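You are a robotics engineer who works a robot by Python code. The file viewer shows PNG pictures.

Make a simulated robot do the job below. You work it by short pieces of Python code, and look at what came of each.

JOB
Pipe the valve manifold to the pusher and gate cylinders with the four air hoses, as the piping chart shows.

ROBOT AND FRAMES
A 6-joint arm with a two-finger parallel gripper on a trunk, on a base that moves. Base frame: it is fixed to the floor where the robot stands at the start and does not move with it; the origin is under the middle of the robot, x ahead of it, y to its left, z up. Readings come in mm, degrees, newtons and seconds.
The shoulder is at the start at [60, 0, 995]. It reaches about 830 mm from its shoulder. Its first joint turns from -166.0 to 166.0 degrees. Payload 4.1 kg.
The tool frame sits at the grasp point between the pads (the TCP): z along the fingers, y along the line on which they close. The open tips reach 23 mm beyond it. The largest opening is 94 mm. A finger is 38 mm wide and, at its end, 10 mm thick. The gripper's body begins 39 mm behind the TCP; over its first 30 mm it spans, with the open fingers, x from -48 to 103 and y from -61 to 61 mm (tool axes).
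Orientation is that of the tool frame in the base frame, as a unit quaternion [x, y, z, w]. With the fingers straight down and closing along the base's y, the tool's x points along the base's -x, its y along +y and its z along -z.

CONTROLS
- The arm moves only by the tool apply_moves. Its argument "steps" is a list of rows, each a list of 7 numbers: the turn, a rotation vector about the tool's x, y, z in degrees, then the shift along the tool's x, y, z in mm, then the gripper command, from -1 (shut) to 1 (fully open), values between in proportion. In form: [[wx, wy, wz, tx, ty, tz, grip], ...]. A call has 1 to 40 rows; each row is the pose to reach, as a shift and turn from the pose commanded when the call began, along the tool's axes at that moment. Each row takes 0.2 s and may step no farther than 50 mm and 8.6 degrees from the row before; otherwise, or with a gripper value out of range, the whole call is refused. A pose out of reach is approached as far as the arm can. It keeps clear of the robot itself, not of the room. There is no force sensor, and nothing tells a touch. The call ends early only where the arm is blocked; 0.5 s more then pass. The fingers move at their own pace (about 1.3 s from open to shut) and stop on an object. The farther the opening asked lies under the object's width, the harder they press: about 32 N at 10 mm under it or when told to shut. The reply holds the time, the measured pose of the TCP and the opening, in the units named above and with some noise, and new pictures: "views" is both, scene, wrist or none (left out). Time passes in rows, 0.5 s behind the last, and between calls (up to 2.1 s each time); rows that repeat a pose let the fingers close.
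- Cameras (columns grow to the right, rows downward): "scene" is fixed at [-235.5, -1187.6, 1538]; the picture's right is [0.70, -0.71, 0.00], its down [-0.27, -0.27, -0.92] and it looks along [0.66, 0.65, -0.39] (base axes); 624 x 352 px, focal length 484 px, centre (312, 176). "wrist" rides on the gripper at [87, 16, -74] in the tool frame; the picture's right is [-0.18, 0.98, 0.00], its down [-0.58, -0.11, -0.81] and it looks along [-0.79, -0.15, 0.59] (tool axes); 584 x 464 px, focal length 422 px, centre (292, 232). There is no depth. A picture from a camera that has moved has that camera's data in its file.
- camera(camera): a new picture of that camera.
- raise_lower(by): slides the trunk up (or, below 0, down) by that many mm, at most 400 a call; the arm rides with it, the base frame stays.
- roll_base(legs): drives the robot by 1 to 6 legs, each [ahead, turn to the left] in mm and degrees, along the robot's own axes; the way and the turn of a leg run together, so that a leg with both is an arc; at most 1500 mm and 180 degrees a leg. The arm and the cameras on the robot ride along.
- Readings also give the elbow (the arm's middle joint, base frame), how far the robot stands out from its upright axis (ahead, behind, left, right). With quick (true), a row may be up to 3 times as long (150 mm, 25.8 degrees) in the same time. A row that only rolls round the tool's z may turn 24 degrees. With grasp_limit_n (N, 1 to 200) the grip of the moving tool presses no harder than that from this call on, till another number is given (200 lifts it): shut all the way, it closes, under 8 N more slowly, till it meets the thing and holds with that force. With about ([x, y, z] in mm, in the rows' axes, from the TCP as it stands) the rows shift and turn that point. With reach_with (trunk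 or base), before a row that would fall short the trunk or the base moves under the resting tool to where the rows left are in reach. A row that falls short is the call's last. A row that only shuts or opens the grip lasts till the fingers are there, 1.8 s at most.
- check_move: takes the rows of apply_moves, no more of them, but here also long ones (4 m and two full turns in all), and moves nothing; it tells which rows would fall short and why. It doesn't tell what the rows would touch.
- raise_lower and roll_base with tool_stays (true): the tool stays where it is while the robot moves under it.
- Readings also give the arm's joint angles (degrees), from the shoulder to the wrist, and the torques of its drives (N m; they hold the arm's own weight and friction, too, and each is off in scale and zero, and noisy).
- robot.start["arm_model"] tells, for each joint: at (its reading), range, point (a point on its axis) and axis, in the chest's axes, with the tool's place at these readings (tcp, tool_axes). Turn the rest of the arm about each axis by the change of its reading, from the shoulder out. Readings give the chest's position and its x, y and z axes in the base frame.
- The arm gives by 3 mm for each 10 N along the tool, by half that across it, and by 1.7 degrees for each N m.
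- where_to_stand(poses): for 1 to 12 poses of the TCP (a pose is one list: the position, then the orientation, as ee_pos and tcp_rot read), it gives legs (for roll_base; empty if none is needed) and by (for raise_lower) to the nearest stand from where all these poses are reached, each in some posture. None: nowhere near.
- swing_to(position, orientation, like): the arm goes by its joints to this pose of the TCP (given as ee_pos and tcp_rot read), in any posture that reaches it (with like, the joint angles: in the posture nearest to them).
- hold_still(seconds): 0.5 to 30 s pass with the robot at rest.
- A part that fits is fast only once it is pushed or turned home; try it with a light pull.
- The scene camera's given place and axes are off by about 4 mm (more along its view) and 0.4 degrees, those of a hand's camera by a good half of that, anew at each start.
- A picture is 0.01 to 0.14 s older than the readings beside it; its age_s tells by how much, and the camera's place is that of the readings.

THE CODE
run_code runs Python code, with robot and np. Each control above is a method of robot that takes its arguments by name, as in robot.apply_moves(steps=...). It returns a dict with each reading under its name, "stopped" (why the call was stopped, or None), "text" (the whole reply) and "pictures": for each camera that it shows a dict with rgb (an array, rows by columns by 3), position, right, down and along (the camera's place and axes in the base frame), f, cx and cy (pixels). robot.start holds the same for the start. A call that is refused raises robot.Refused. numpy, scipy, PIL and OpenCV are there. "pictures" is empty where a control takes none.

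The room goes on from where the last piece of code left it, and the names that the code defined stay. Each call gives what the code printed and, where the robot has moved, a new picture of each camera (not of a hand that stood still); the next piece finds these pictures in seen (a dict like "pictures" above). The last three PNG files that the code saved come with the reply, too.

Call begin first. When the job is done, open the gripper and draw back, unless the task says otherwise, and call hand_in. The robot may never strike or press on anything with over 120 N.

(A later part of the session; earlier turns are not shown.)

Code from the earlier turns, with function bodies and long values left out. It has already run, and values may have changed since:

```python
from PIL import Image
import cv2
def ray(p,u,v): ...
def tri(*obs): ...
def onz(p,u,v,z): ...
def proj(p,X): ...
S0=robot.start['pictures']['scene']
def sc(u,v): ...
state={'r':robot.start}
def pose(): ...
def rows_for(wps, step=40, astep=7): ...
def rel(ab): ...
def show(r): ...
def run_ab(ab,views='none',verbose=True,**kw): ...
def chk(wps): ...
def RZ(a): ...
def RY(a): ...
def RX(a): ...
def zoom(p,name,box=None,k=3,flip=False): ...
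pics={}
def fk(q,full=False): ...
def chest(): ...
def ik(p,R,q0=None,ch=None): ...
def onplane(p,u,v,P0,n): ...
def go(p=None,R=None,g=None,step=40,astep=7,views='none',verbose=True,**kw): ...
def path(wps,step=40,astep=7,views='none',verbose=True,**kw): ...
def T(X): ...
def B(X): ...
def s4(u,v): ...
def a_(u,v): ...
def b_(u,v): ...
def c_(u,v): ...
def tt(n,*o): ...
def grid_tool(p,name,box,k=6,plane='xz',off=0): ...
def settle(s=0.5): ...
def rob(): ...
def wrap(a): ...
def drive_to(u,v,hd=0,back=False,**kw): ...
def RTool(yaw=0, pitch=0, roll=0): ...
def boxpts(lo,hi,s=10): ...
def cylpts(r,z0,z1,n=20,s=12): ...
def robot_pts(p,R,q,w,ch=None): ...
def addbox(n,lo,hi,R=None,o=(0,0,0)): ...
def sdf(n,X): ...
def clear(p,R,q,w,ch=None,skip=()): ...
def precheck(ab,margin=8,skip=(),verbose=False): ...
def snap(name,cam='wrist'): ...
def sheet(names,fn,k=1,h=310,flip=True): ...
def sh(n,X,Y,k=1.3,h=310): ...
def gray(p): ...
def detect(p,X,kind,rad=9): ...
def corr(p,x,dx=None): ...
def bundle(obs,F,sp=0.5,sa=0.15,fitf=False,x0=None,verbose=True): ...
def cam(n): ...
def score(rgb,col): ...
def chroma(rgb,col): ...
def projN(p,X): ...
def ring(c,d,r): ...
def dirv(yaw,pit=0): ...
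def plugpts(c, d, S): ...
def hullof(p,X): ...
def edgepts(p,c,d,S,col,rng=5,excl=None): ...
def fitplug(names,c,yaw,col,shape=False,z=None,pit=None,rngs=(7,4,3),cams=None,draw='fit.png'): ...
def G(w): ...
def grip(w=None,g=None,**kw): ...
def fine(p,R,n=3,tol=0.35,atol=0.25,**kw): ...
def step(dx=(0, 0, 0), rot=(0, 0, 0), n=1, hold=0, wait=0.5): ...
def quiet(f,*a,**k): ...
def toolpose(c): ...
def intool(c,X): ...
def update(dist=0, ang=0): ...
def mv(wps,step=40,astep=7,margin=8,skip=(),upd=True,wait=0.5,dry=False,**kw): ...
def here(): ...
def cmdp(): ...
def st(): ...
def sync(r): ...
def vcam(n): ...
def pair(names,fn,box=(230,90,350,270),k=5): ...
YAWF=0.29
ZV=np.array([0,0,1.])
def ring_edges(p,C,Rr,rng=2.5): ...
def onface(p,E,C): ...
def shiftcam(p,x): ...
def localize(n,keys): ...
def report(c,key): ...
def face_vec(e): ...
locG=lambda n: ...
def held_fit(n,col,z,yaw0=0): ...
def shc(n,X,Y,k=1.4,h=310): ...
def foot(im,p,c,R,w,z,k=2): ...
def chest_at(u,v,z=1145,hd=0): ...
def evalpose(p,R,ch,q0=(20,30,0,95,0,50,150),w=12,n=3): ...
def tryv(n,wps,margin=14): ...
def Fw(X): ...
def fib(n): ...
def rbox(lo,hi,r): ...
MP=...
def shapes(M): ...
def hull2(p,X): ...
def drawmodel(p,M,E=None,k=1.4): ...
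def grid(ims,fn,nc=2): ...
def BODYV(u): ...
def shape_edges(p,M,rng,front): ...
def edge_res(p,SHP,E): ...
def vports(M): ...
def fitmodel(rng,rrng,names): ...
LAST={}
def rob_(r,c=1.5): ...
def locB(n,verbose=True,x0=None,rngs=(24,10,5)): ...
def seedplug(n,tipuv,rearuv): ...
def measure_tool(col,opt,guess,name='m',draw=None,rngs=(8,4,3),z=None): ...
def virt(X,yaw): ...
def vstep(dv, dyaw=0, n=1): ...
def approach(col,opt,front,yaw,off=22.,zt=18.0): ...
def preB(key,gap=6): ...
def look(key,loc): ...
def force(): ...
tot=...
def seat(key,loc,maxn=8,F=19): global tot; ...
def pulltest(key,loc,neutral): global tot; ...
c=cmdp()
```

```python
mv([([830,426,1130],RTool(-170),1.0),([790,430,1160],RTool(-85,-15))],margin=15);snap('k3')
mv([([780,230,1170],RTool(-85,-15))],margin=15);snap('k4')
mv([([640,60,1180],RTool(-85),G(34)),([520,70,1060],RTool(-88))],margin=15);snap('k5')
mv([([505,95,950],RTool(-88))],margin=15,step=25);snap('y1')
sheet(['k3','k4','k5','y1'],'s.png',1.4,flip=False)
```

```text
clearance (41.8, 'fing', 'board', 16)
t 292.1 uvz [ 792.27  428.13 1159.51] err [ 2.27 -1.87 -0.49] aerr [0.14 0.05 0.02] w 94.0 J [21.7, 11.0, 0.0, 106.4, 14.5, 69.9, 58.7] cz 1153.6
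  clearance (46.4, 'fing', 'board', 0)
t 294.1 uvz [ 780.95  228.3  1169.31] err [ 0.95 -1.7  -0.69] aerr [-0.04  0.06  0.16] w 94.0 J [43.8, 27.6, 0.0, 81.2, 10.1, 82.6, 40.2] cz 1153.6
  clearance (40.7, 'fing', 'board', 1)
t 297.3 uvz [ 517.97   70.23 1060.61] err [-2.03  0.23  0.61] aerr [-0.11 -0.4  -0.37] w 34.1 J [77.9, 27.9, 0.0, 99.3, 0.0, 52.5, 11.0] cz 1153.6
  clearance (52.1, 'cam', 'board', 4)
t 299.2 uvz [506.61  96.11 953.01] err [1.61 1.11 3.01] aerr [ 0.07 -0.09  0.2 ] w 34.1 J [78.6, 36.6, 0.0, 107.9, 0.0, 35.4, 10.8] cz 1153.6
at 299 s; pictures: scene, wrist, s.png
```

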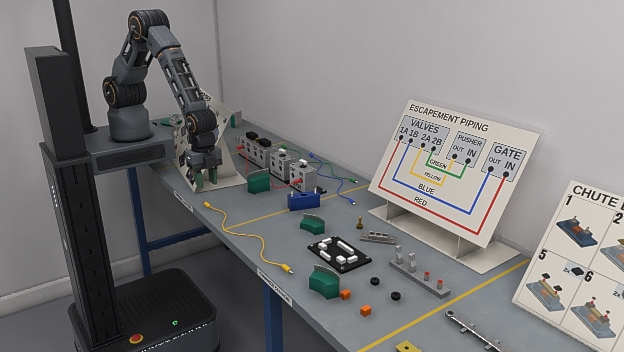

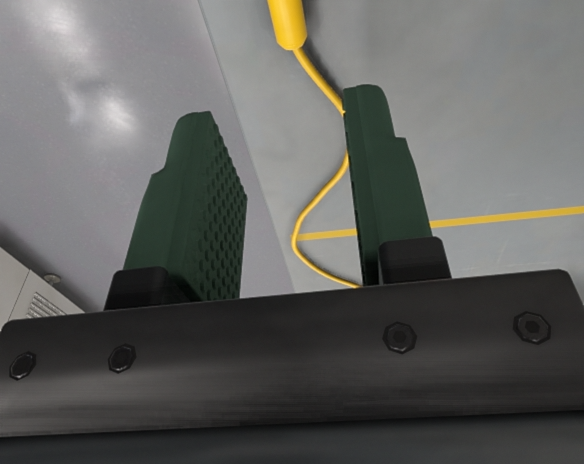

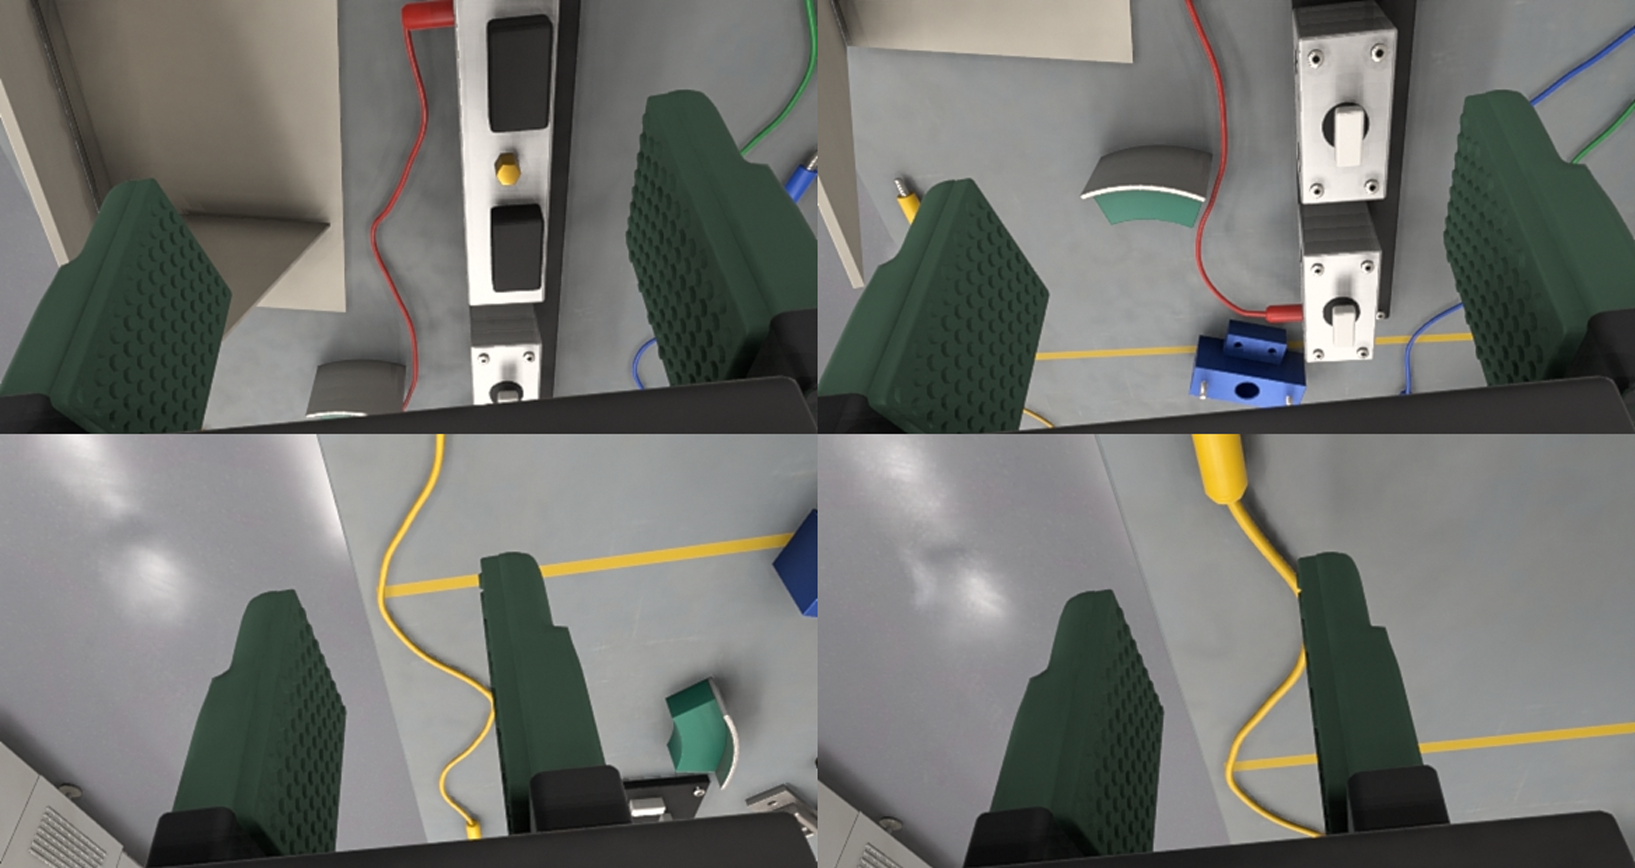

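```python
rear=T(onz(cam('y1'),291,42,858));print(rear)
mv([([505,100,915],RTool(-88))],margin=15,step=20);snap('y2')
x=fitplug(['y2'],rear+dirv(92)*26,92,'yellow',z=857.8,pit=0,rngs=(9,5,3),draw='a.png')
```

```text
[505.56  89.68 858.  ]
  clearance (34.8, 'cam', 'board', 1)
t 300.6 uvz [504.87 100.06 915.71] err [-0.13  0.06  0.71] aerr [ 0.07 -0.09  0.2 ] w 34.1 J [78.7, 41.3, 0.0, 108.2, 0.0, 30.3, 10.7] cz 1153.6
yellow front [505.96 117.49 857.8 ] yaw,pitch [91.81  0.  ] shape [ 6.26 24.45 27.8   4.6 ] n 132 med 0.08
at 301 s; pictures: scene, wrist, a.png
```

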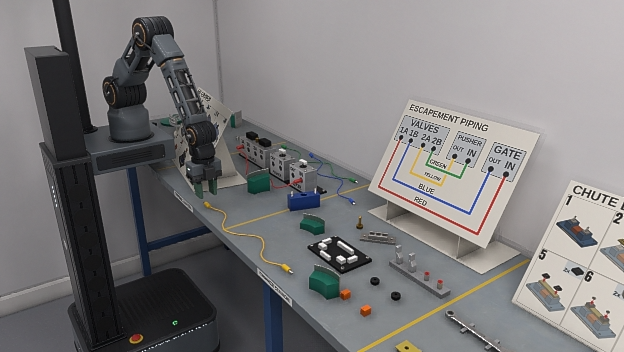

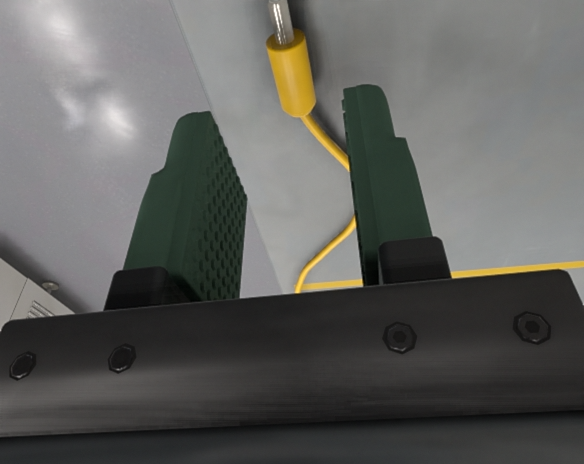

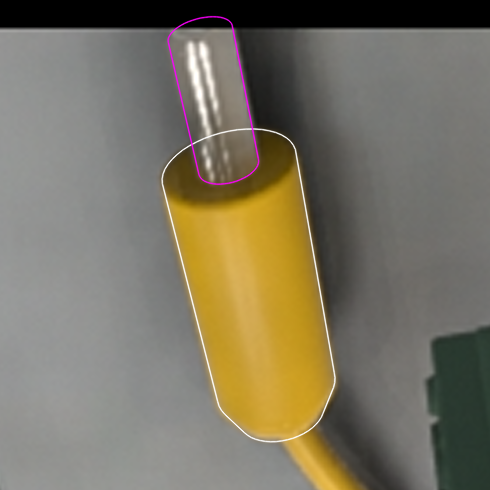

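```python
for dz in (0,):
    mv([([506.5,95.5,876],RTool(91.8-180))],margin=0,dry=True)
g=approach('yellow','B',x[:3],x[3],off=22.3,zt=18.2)
```

```text
clearance (0.8, 'fing', 'table', 0)
  plug in hand [-22.27   0.18 -30.29 179.72] TCP [506.12  93.78 887.91] [506.51  93.76 887.58] tau [-1.52, -18.27, 0.36, -4.26, 0.06, 0.1, -0.01]
  plug in hand [-22.92  -0.75 -21.69 180.2 ] TCP [506.16  93.58 878.81] [506.61  93.13 879.32] tau [-1.41, -18.59, 0.41, -4.07, 0.06, 0.11, -0.01]
  plug in hand [-22.4    0.13 -18.5  180.28] TCP [506.43  93.23 876.21] [507.34  94.43 878.1 ] tau [-1.58, -18.73, 0.44, -4.09, 0.05, 0.11, 0.0]
at 305 s; pictures: scene, wrist, fit.png
```

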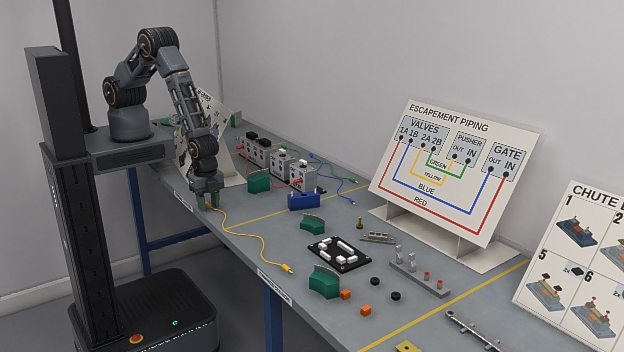

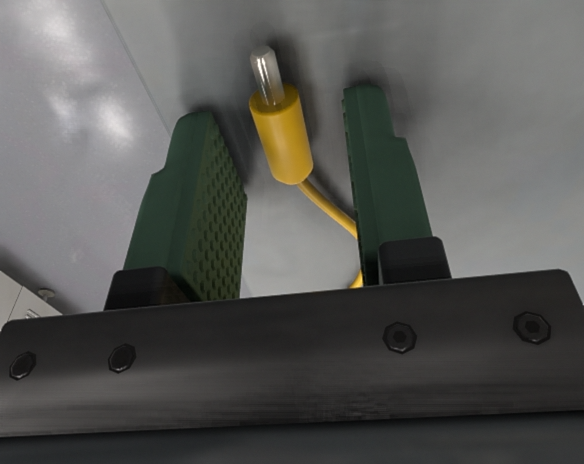

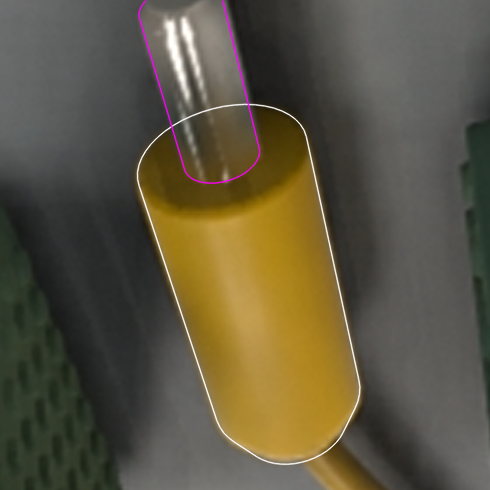

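```python
def grab(col,opt,g):
    grip(g=-1)
    g1=measure_tool(col,opt,g,'h0',rngs=(4,3),z=g[2]);print('closed',g1,measure_tool(col,opt,g,'h0',rngs=(4,3)))
    c=cmdp();mv([([c[0],c[1],915],)],step=10,margin=-3)
    g2=measure_tool(col,opt,g1,'h1',rngs=(4,3),z=g[2]);print('lifted',g2,measure_tool(col,opt,g1,'h1',rngs=(4,3)))
    pair(['m','h0','h1'],'c.png',box=(225,30,345,210) if opt=='B' else (230,90,350,270),k=3)
    return g2
g2=grab('yellow','B',g)
mv([([525,80,1000],RTool(-88)),([560,75,1170],RTool(-110)),([600,165,1170],RTool(-140))],step=20,astep=5,margin=12)
zoom(snap('sc','scene'),'a.png',box=(170,60,370,290),k=4)
```

```text
grip 11.3
closed [-22.7   -0.24 -18.5  180.21] [-21.88  -0.44 -19.63 179.85]
  clearance (10.8, 'fing', 'table', 0)
t 307.7 uvz [506.8   94.52 913.91] err [ 0.85  0.6  -1.09] aerr [ 0.04 -0.02  0.14] w 11.3 J [78.6, 42.5, 0.0, 106.4, 0.0, 31.1, 10.7] cz 1153.6
lifted [-22.55  -0.26 -18.5  180.31] [-21.57  -0.51 -19.98 179.84]
  clearance (39.0, 'cam', 'board', 0)
t 313.0 uvz [ 598.7   163.84 1170.21] err [-1.3  -1.16  0.21] aerr [ 0.1   0.5  -0.17] w 11.3 J [63.9, 9.8, 0.0, 105.1, 0.4, 65.3, 76.9] cz 1153.6
at 313 s; pictures: scene, wrist, c.png, a.png
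```

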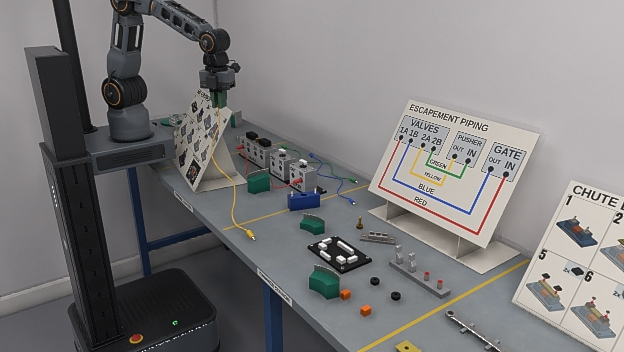

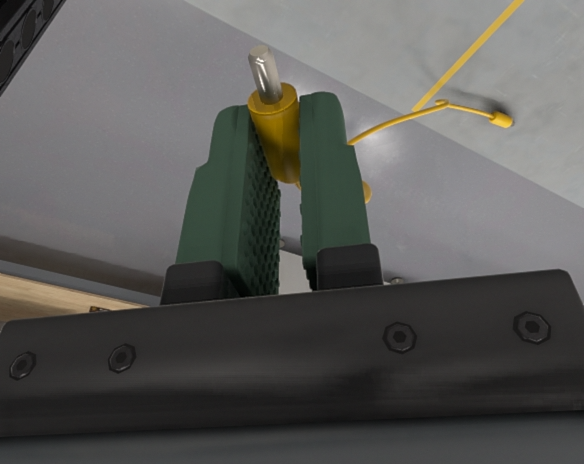

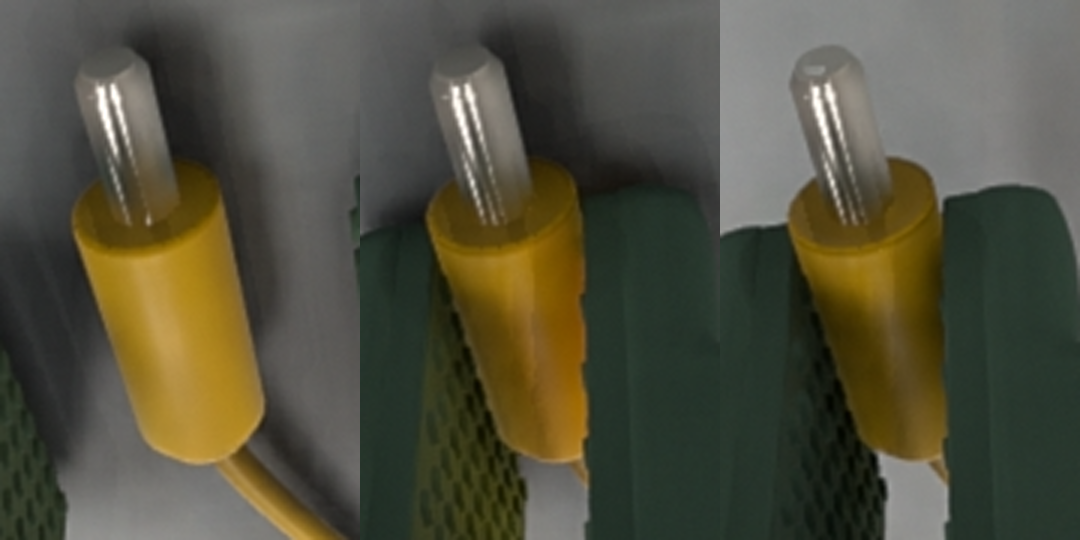

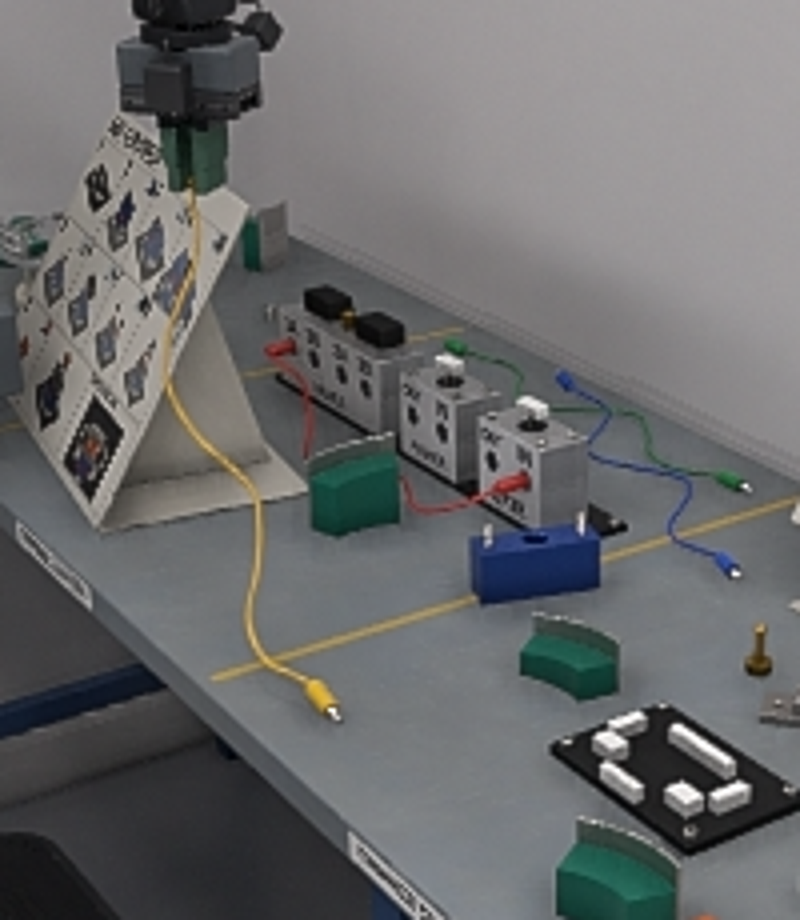

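```python
HELD=dict(front=np.array([22.55,-0.25,18.5]),dir=np.array([1.,0,0]))
mv([([700,175,1180],RTool(-165)),([780,240,1160],RTool(-180+YAWF))],step=18,astep=5,margin=12)
zoom(snap('sc','scene'),'a.png',box=(170,60,370,260),k=4)
mv([([785,326,1070],)],step=15,margin=12)
zoom(snap('sc','scene'),'b.png',box=(170,60,370,260),k=4)
```

```text
clearance (34.7, 'fing', 'board', 2)
t 316.8 uvz [ 779.84  241.01 1158.01] err [-0.16  1.01 -1.99] aerr [-0.12 -0.1  -0.01] w 11.3 J [38.8, 20.5, 0.0, 92.6, -0.2, 67.0, 142.1] cz 1153.6
  clearance (52.8, 'ebox', 'board', 8)
t 319.7 uvz [ 786.01  324.29 1070.71] err [ 1.01 -1.71  0.71] aerr [-0.08 -0.07 -0.01] w 11.3 J [29.4, 20.7, 0.0, 108.9, -0.2, 50.5, 151.6] cz 1153.6
at 320 s; pictures: scene, wrist, a.png, b.png
```

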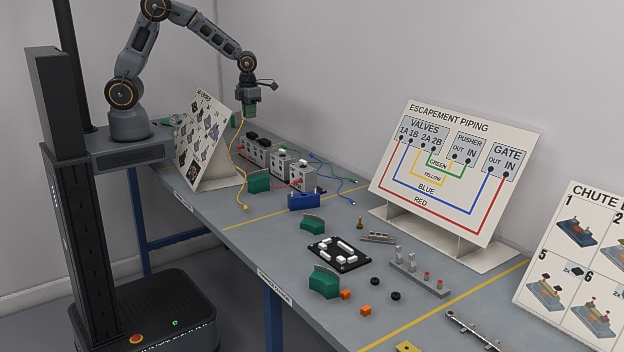

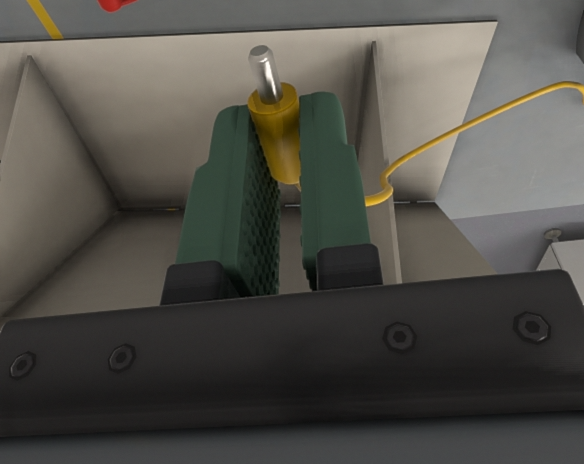

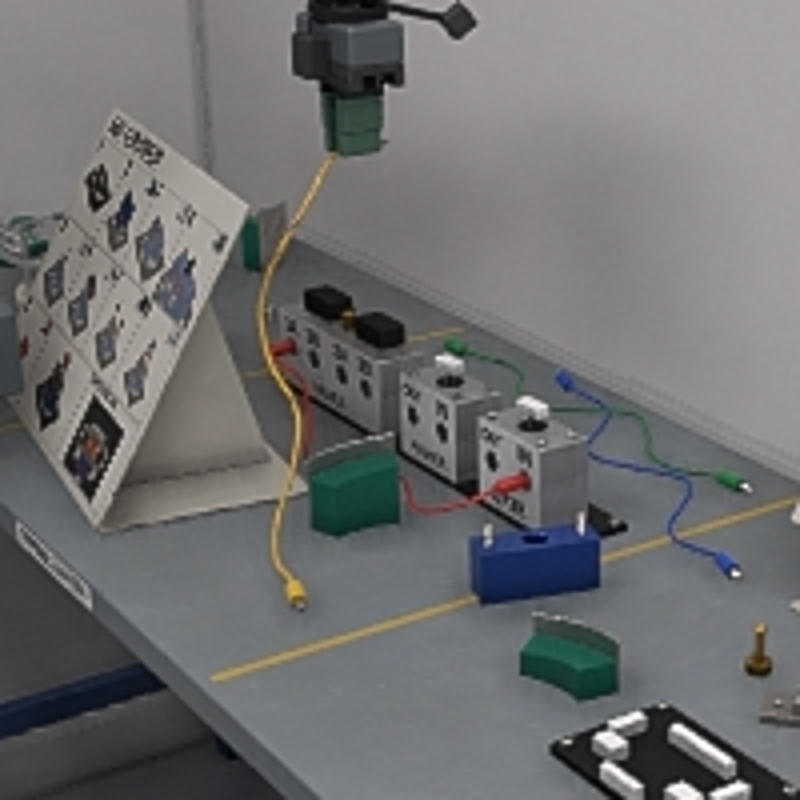

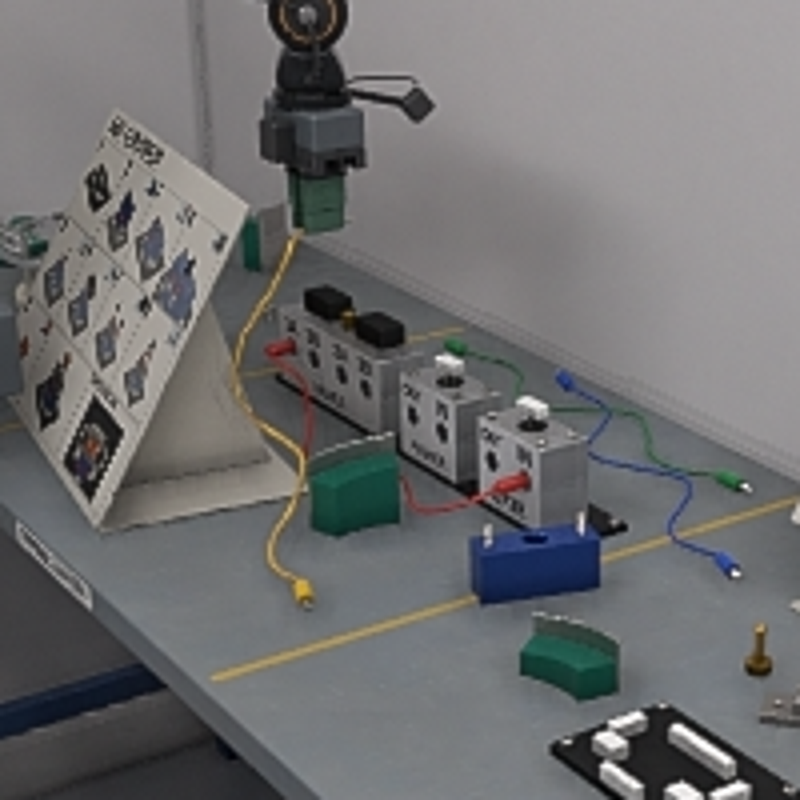

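```python
def enter(key,loc,aim,face0=-0.3,tries=4):
    # returns cumulative command along the axis, in tip-depth terms
    global tot
    cum=np.zeros(3);offs=[]
    def do(d):
        nonlocal cum
        step(face_vec(d));cum=cum+np.array(d);e=quiet(look,key,loc);F=force()
        print('  d',np.array(d),'tip',e,'F',round(F,1));return e,F
    e=quiet(look,key,loc);print('  start',e);offs.append(e-cum)
    def est(): return np.mean(offs[-5:],0)+cum
    for gap in (4.0,2.2):
        m=est();e,F=do([-gap-m[0],aim[0]-m[1],aim[1]-m[2]]);offs.append(e-cum)
    for t in range(tries):
        m=est();e,F=do([0.8-m[0],aim[0]-m[1],aim[1]-m[2]])
        if F<1.5 and e[0]<face0+1.5: offs.append(e-cum)
        e,F=do([2.5,0,0])
        if e[0]>face0+1.8:
            tot=est()[0];print('entered; tot',tot);return True
        m=est();e,F=do([-2.2-m[0],0,0]);offs.append(e-cum)
    return False
q=preB('2A')+ZV*0.7
mv([([q[0],q[1],985],)],step=12,margin=12)
print(measure_tool('yellow','B',g2,'h2',rngs=(4,3),z=-18.5))
mv([([q[0],q[1],935],),(q,)],step=10,margin=12)
e=look('2A',locB)
grid([drawmodel(shiftcam(cam('i'),LAST['x']),MP,LAST['E'])],'b.png',1)
zoom(snap('sc','scene'),'a.png',box=(190,80,340,220),k=6)
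```

```text
clearance (34.4, 'fing', 'valv', 7)
t 322.4 uvz [764.31 326.21 984.11] err [ 0.68  0.22 -0.89] aerr [-0.06 -0.05 -0.01] w 11.3 J [30.6, 28.1, 0.0, 116.0, -0.2, 36.0, 150.4] cz 1153.6
[-22.4   -0.2  -18.5  180.17]
  clearance (20.5, 'fing', 'valv', 6)
t 325.1 uvz [763.87 324.7  919.61] err [ 0.25 -1.29  0.62] aerr [-0.05 -0.04 -0.  ] w 11.3 J [30.7, 37.9, 0.0, 114.8, -0.3, 27.4, 150.4] cz 1153.6
  locB {'blk': 25, 'sa': 0, 'sb': 68, 'hx': 19} shift [ 0.82 -1.11 -0.07  0.04  0.02  0.04] sd [0.22 0.19 0.28] med 0.21
  tip-port (in,left,up) [-5.38 -0.47  0.71] front gap 17.38 axis yaw,pitch [-0.03 -0.2 ]
     loc TCP [764.31 325.33 919.12] ee [763.87 324.7  919.61] camraw [763.53 326.47 919.15] tau [-1.47, -16.6, 0.38, -4.25, 0.03, 0.07, -0.01]
at 327 s; pictures: scene, wrist, b.png, a.png
```

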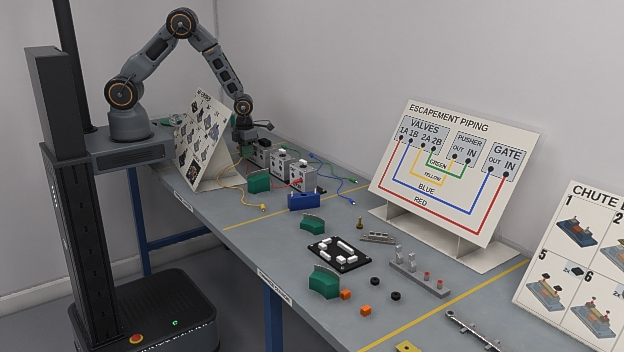

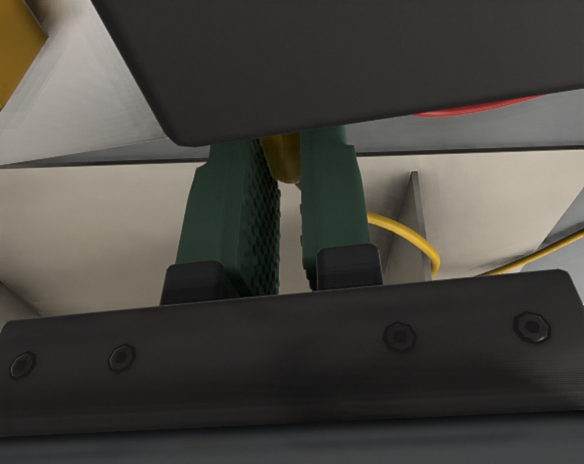

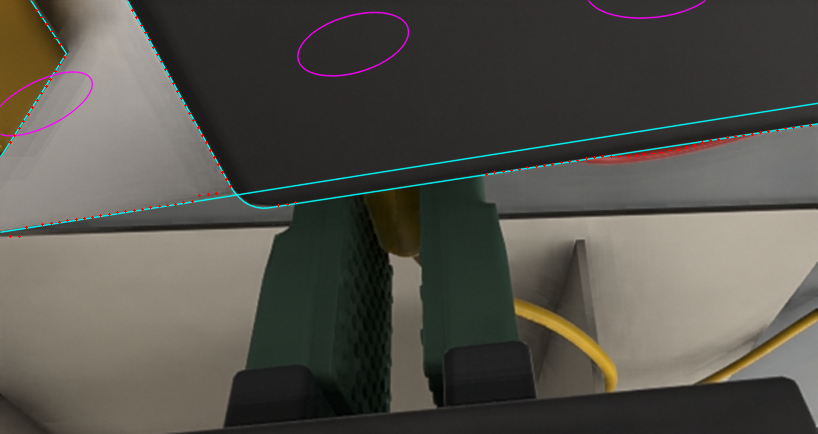

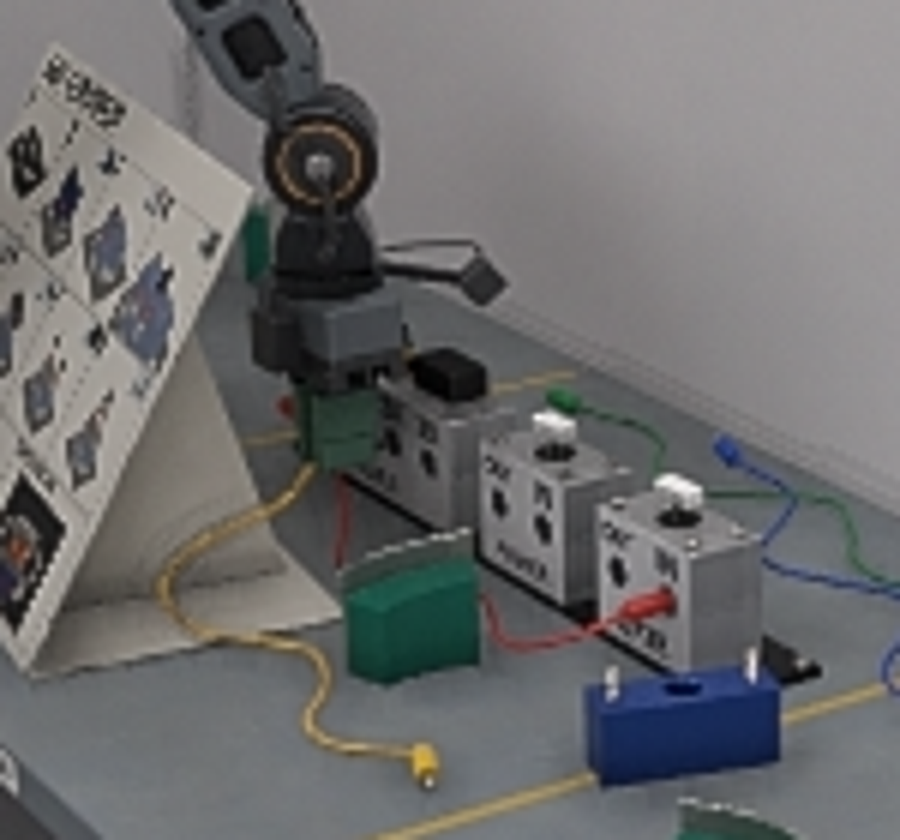

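```python
ok=enter('2A',locB,(0.1,0.6))
if ok: e=seat('2A',locB)
```

```text
start [-5.4  -0.48  0.68]
  d [ 1.4   0.58 -0.08] tip [-3.73  0.16  0.57] F 0.1
  d [ 1.66 -0.03  0.02] tip [-2.32  0.46  0.39] F 0.2
  d [ 3.04 -0.12  0.07] tip [ 0.11  1.33 -0.19] F 0.2
  d [2.5 0.  0. ] tip [ 2.37 -0.12  1.45] F 1.6
entered; tot 3.1265605780006522
6.126560578000652 tip [ 4.17 -0.06  1.42] F 3.5 ee [772.8  326.44 918.81]
9.126560578000653 tip [ 6.8  -0.13  1.42] F 4.4 ee [776.24 326.57 920.11]
12.126560578000653 tip [7.82 0.17 0.9 ] F 8.8 ee [777.79 326.95 919.91]
15.126560578000653 tip [10.67  0.01  1.14] F 8.8 ee [781.34 327.   920.21]
18.126560578000653 tip [12.98  0.01  1.19] F 11.4 ee [782.37 324.74 919.41]
21.126560578000653 tip [13.02 -0.06  1.24] F 18.0 ee [782.47 324.76 919.51]
23.126560578000653 tip [13.07  0.04  1.13] F 23.0 ee [782.58 324.68 919.61]
at 341 s; pictures: scene, wrist
```

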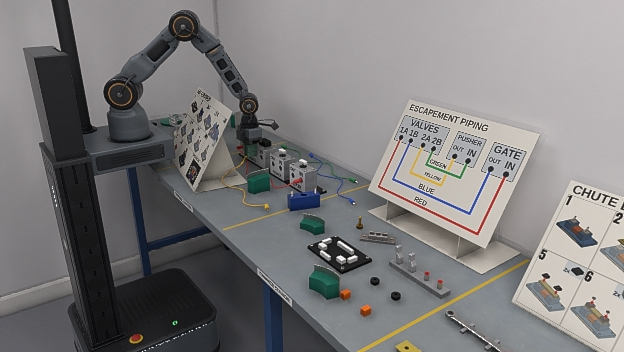

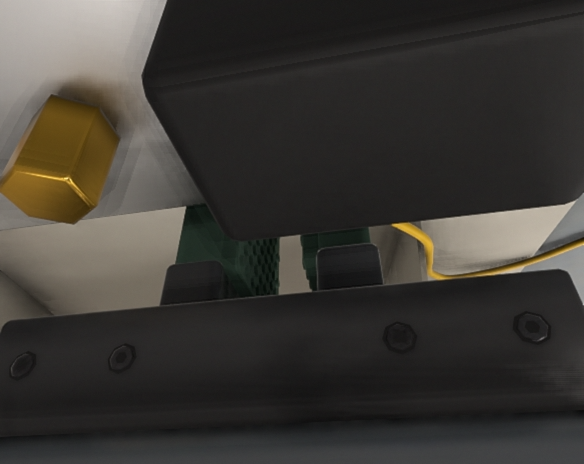

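```python
pulltest('2A',locB,13.0)
grip(w=28)
c=cmdp();mv([([c[0]-4,c[1],c[2]+28],),([c[0]-4,c[1],1000],)],step=10,margin=1)
mv([([790,300,1170],RTool(-160),G(34)),([700,120,1180],RTool(-110)),([620,60,1060],RTool(-100))],margin=15);snap('y3')
zoom(pics['y3'],'a.png',k=1.5)
```

```text
13.0 tip [13.05 -0.01  1.29] tau6 0.14
9.8 tip [12.91 -0.03  1.29] tau6 1.37
16.0 tip [13.01 -0.07  1.32] tau6 -0.21
13.0 tip [12.96 -0.03  1.26] tau6 0.16
grip 27.6
  clearance (3.3, 'fing', 'valv', 0)
t 350.5 uvz [778.75 326.72 998.31] err [ 0.58  0.57 -1.69] aerr [-0.04 -0.03 -0.12] w 27.6 J [29.7, 27.8, 0.0, 112.9, -0.2, 39.4, 151.2] cz 1153.8
  clearance (30.0, 'cam', 'board', 16)
t 354.8 uvz [ 621.27   61.33 1060.61] err [1.27 1.33 0.61] aerr [ 0.16 -0.03 -0.2 ] w 34.9 J [66.8, 34.8, 0.0, 88.1, -0.1, 57.2, 34.2] cz 1153.8
at 355 s; pictures: scene, wrist, a.png
```

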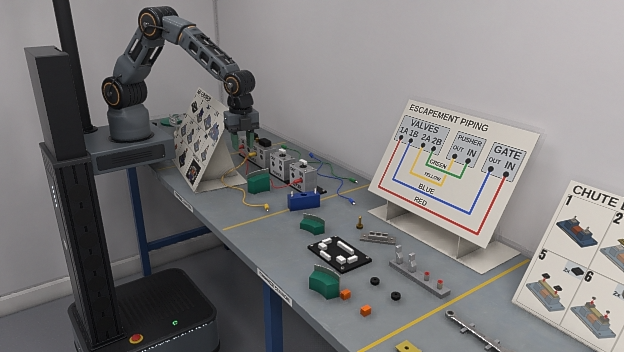

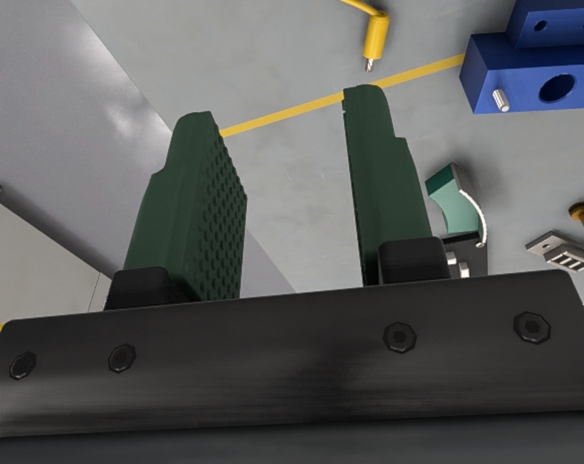

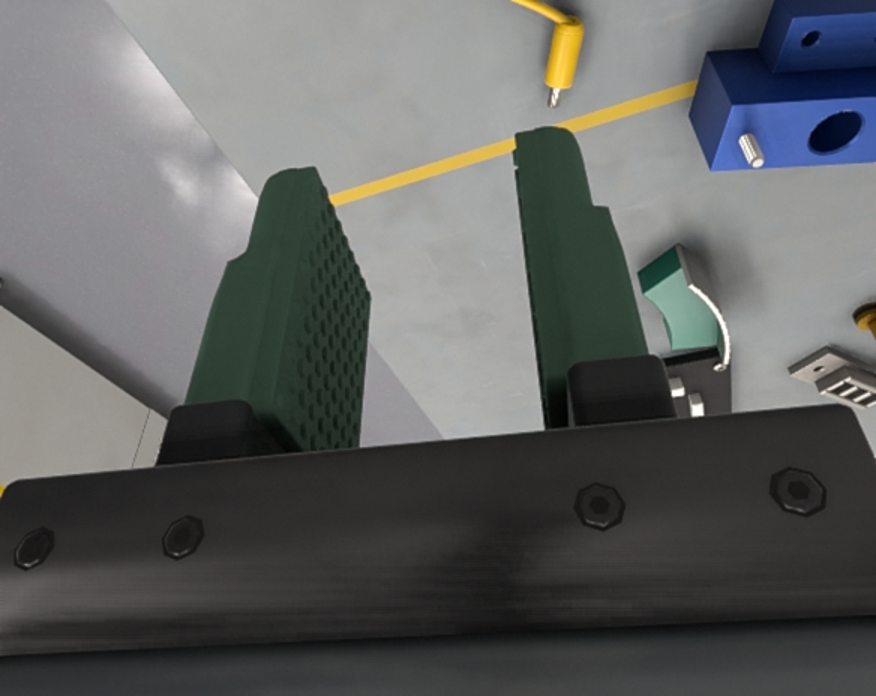

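```python
c,yw=seedplug('y3',(368,71),(381,12));print(c,yw)
print([T(onz(cam('y3'),u,v,856)) for u,v in [(378,13),(360,5),(345,0)]])
pg=c-dirv(yw)*12
mv([([pg[0],pg[1]+10,940],RTool(yw))],margin=15,step=25);snap('y4')
x=fitplug(['y4'],c,yw,'yellow',z=857.8,pit=0,rngs=(10,5,3),draw='b.png')
zoom(pics['y4'],'a.png',k=1.5)
```

```text
[647.73 -27.77 858.  ] -113.60539191878486
[array([657.35,  -2.43, 856.  ]), array([647.59,   6.59, 856.  ]), array([639.41,  12.93, 856.  ])]
  clearance (25.9, 'fing', 'bblk', 5)
t 357.0 uvz [651.2   -6.48 939.61] err [-1.33  0.3  -0.39] aerr [0.2  0.11 0.05] w 34.9 J [66.9, 59.9, 0.0, 65.1, 0.0, 55.2, 47.8] cz 1153.8
yellow front [647.26 -27.29 857.8 ] yaw,pitch [-113.15   -0.  ] shape [ 6.26 24.45 27.8   4.6 ] n 128 med 0.08
at 357 s; pictures: scene, wrist, b.png, a.png
```

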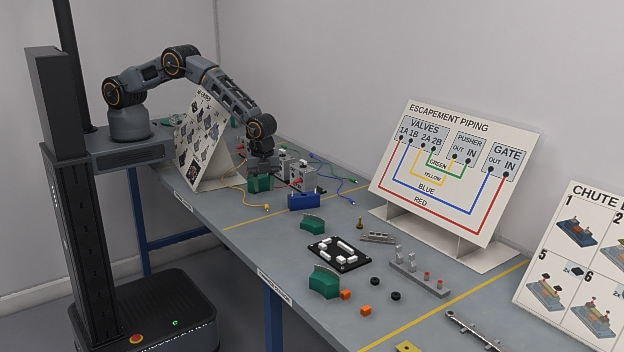

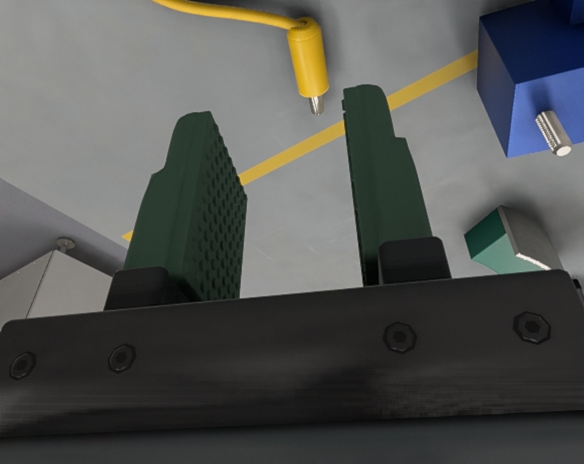

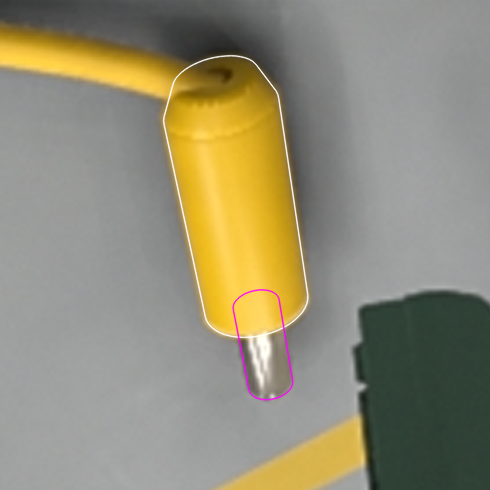

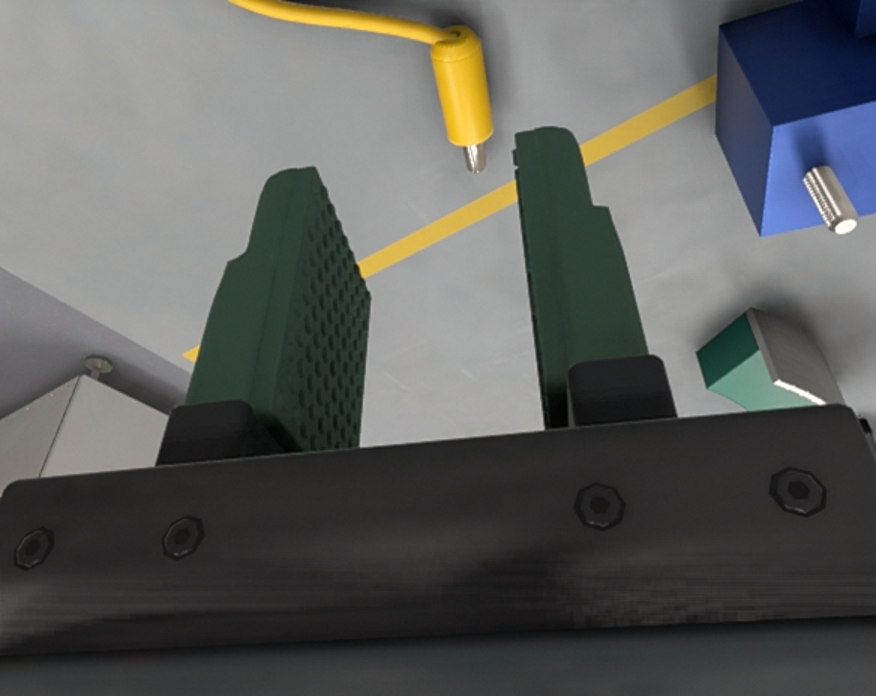

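```python
addbox('bblk',[-0,-32,852],[100,0,920],RZ(-14.4),[714,-41,0]);addbox('bblk2',[22,0,852],[76,24,880],RZ(-14.4),[714,-41,0])
grip(w=26)
d=dirv(x[3]);pg=x[:3]-d*4
mv([([pg[0],pg[1],900],RTool(x[3]))],margin=8,step=15)
mv([([pg[0],pg[1],877],)],margin=0,dry=True)
g=approach('yellow','A',x[:3],x[3],off=4,zt=18.8)
grip(g=-1)
c=cmdp();rear=c-d*23.8
wps=[([c[0],c[1],c[2]+3],)]
for a in np.linspace(0,1,6)[1:]:
    yw=x[3]+a*68;rr=rear+a*(np.array([648,2,rear[2]])-rear);p_=rr+dirv(yw)*23.8;wps.append(([p_[0],p_[1],c[2]+3],RTool(yw)))
wps.append(([p_[0],p_[1],c[2]+0.5],))
mv(wps,margin=0,step=8,astep=5)
grip(w=30)
d=dirv(yw);fr=p_+d*4;fr[2]=857.8;pg=fr-d*22
mv([([p_[0],p_[1],905],),([pg[0],pg[1],910],)],margin=0,step=10);snap('y5')
x=fitplug(['y5'],fr,yw,'yellow',z=857.8,pit=0,rngs=(10,5,3),draw='b.png')
```

```text
grip 26.5
  clearance (24.0, 'body', 'bblk', 2)
t 359.9 uvz [649.52 -24.98 899.61] err [ 0.68 -1.38 -0.39] aerr [-0.36  0.19 -0.01] w 26.5 J [67.8, 67.8, 0.0, 56.8, 0.3, 55.2, 46.3] cz 1153.8
  clearance (1.7, 'fing', 'table', 0)
  plug in hand [  6.6    1.14 -31.87  -0.07] TCP [648.29 -22.16 888.91] [648.   -21.03 888.87] tau [-1.51, -23.81, 0.37, -6.41, 0.07, 0.12, -0.01]
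  plug in hand [  3.47   1.45 -20.92  -0.08] TCP [647.48 -23.83 876.81] [647.6  -24.75 877.63] tau [-1.5, -23.96, 0.39, -6.29, 0.07, 0.1, -0.01]
  plug in hand [  3.04  -0.58 -18.84  -0.13] TCP [648.88 -25.41 875.51] [649.61 -25.72 876.32] tau [-1.51, -23.88, 0.37, -6.3, 0.07, 0.08, 0.0]
grip 11.7
  clearance (0.1, 'body', 'bblk', 8)
t 369.1 uvz [664.37 -14.53 876.51] err [-0.41  0.34 -0.11] aerr [0.11 0.2  0.15] w 11.7 J [65.9, 70.4, 0.0, 56.3, -0.2, 53.5, -19.3] cz 1153.8
grip 29.3
  clearance (10.8, 'fing', 'table', 0)
t 372.5 uvz [652.3   -1.9  911.01] err [0.21 0.21 1.01] aerr [0.07 0.13 0.09] w 29.3 J [66.5, 62.5, 0.0, 65.6, -0.2, 52.0, -20.0] cz 1153.8
numpy/_core/fromnumeric.py:3860: RuntimeWarning: Mean of empty slice.
  return _methods._mean(a, axis=axis, dtype=dtype,
numpy/_core/_methods.py:144: RuntimeWarning: invalid value encountered in scalar divide
  ret = ret.dtype.type(ret / rcount)
yellow front [667.61 -17.71 857.8 ] yaw,pitch [-45.15   0.  ] shape [ 6.26 24.45 27.8   4.6 ] n 0 med nan
at 373 s; pictures: scene, wrist, fit.png, b.png
```

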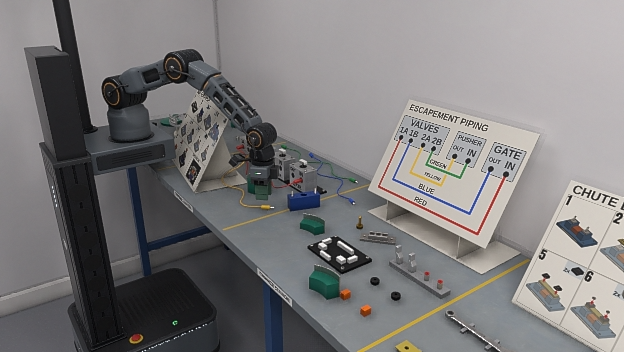

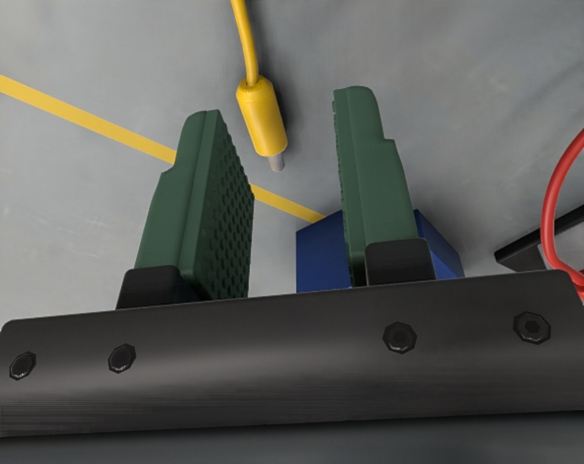

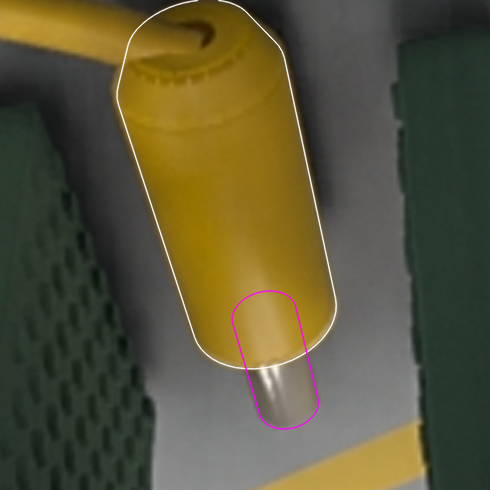

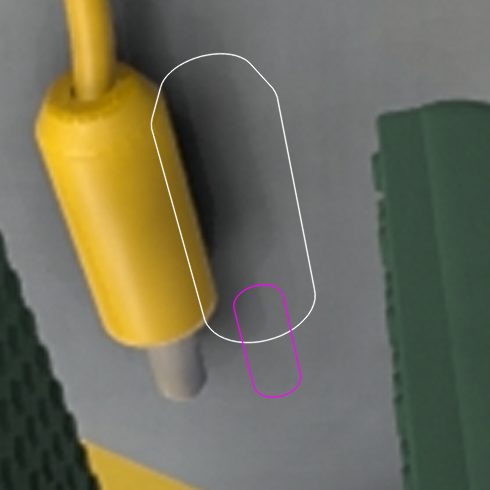

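```python
a=S0['rgb'][150:230,235:335];b=seen['scene']['rgb'][150:230,235:335]
Image.fromarray(cv2.resize(np.hstack([a,b]),None,fx=7,fy=7,interpolation=cv2.INTER_CUBIC)).save('a.png')
tt('pin top',(cam('y4'),564,150),(cam('y3'),505,107))
tt('blk top corner',(cam('y4'),508,157),(cam('y3'),475,113))
c,yw=seedplug('y5',(278,168),(253,83))
x=fitplug(['y5'],c,yw,'yellow',z=857.8,pit=0,rngs=(8,5,3),draw='b.png')
```

```text
pin top [719.1  -57.87 912.6 ] [0.25, 0.25]
blk top corner [704.73 -70.18 896.69] [0.6, 0.6]
yellow front [658.89 -24.38 857.8 ] yaw,pitch [-44.89  -0.  ] shape [ 6.27 24.45 27.8   4.6 ] n 133 med 0.28
at 373 s; pictures: a.png, b.png
```

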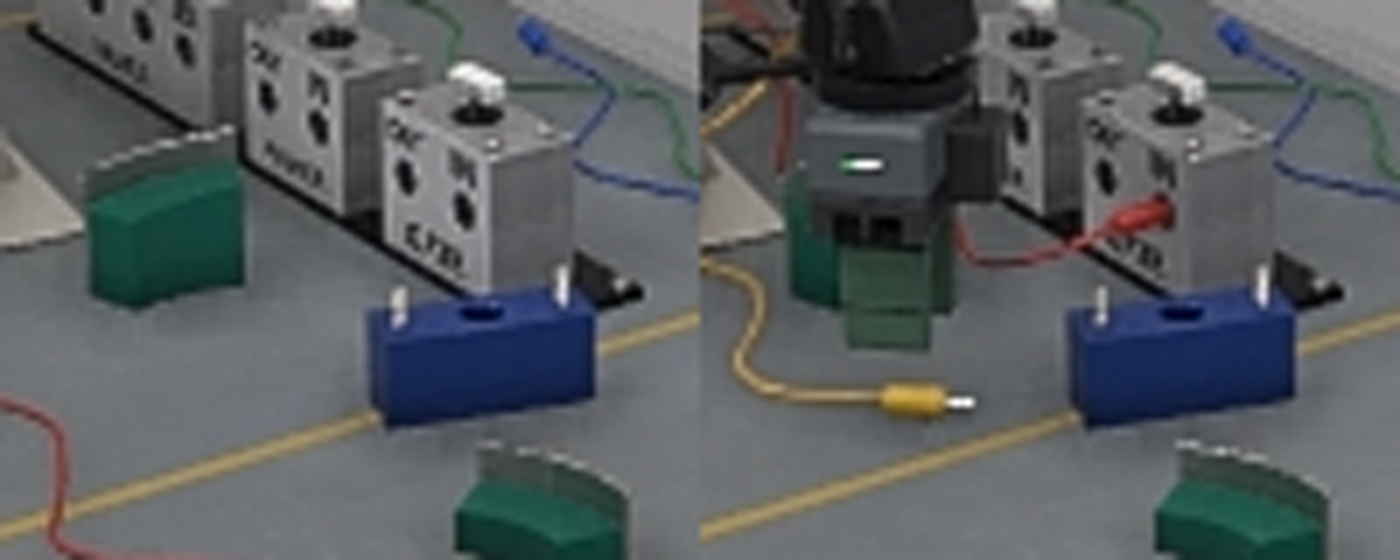

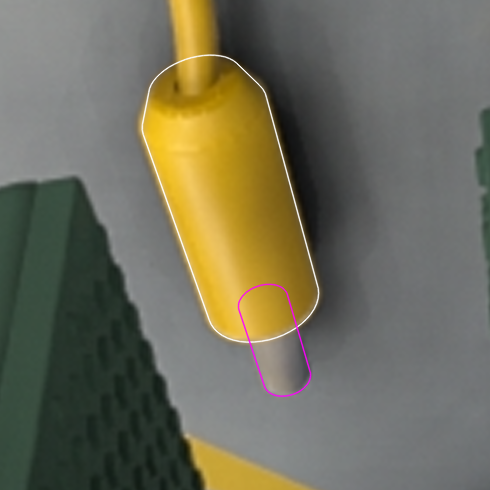

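```python
addbox('bblk',[-0,-32,852],[100,0,898],RZ(-14.4),[714,-41,0]);addbox('bpin',[8,-20,852],[92,-10,914],RZ(-14.4),[714,-41,0])
FT=(('fing','table'),)
pg=x[:3]-dirv(x[3])*22
mv([([pg[0],pg[1],900],RTool(x[3]))],margin=8,step=15)
mv([([pg[0],pg[1],876],)],margin=8,skip=FT,dry=True)
g=approach('yellow','A',x[:3],x[3],off=22,zt=18.2)
g2=grab('yellow','A',g)
R0_=RTool(YAWF)
route=[([645,0,1000],RTool(-35)),([660,80,1030],RTool(-10)),([720,120,1020],R0_),([762,145,985],),([762,148,955],),([762,196,950],),([764,196,918],)]
mv(route,margin=10,dry=True)
```

```text
clearance (24.8, 'fing', 'table', 1)
t 373.9 uvz [642.83  -7.4  899.51] err [-0.47  1.45 -0.49] aerr [ 0.21  0.15 -0.11] w 29.3 J [67.6, 64.2, 0.0, 64.2, -0.2, 51.7, -21.6] cz 1153.8
  clearance (38.6, 'ebox', 'bblk', 0)
  plug in hand [ 23.03   0.7  -33.06   0.45] TCP [642.73  -9.05 890.51] [641.75  -9.56 890.67] tau [-1.51, -23.16, 0.44, -6.26, 0.03, 0.12, 0.0]
  plug in hand [ 20.94   0.21 -22.34  -0.05] TCP [643.44  -9.02 879.41] [644.09 -10.74 880.  ] tau [-1.55, -23.45, 0.4, -6.14, 0.05, 0.12, -0.01]
  plug in hand [ 21.9   -0.87 -18.23  -0.1 ] TCP [643.03  -9.6  875.01] [645.06  -9.52 876.51] tau [-1.51, -23.21, 0.45, -6.23, 0.04, 0.13, -0.01]
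grip 11.2
closed [ 21.72  -0.36 -18.23  -0.55] [ 22.06  -0.46 -18.56  -0.59]
  clearance (9.7, 'fing', 'table', 0)
t 380.7 uvz [645.38  -9.07 917.51] err [ 2.27 -0.12  2.51] aerr [0.06 0.15 0.05] w 11.2 J [67.5, 62.5, 0.0, 64.3, -0.2, 53.3, -21.5] cz 1153.8
lifted [ 22.11  -0.21 -18.23  -0.43] [ 23.41  -0.66 -19.63  -0.66]
  clearance (9.8, 'fing', 'gblk', 11)
Traceback (most recent call last):
  File "code80", line 11, in <module>
    mv(route,margin=10,dry=True)
    ~~^^^^^^^^^^^^^^^^^^^^^^^^^^
  File "code26", line 15, in mv
    ab=rows_for(w,step,astep);precheck(ab,margin,skip)
                              ~~~~~~~~^^^^^^^^^^^^^^^^
  File "code14", line 60, in precheck
    if worst[0]<margin: raise RuntimeError('precheck: clearance')
                        ^^^^^^^^^^^^^^^^^^^^^^^^^^^^^^^^^^^^^^^^^
RuntimeError: precheck: clearance
at 381 s; pictures: scene, wrist, fit.png, c.png
```

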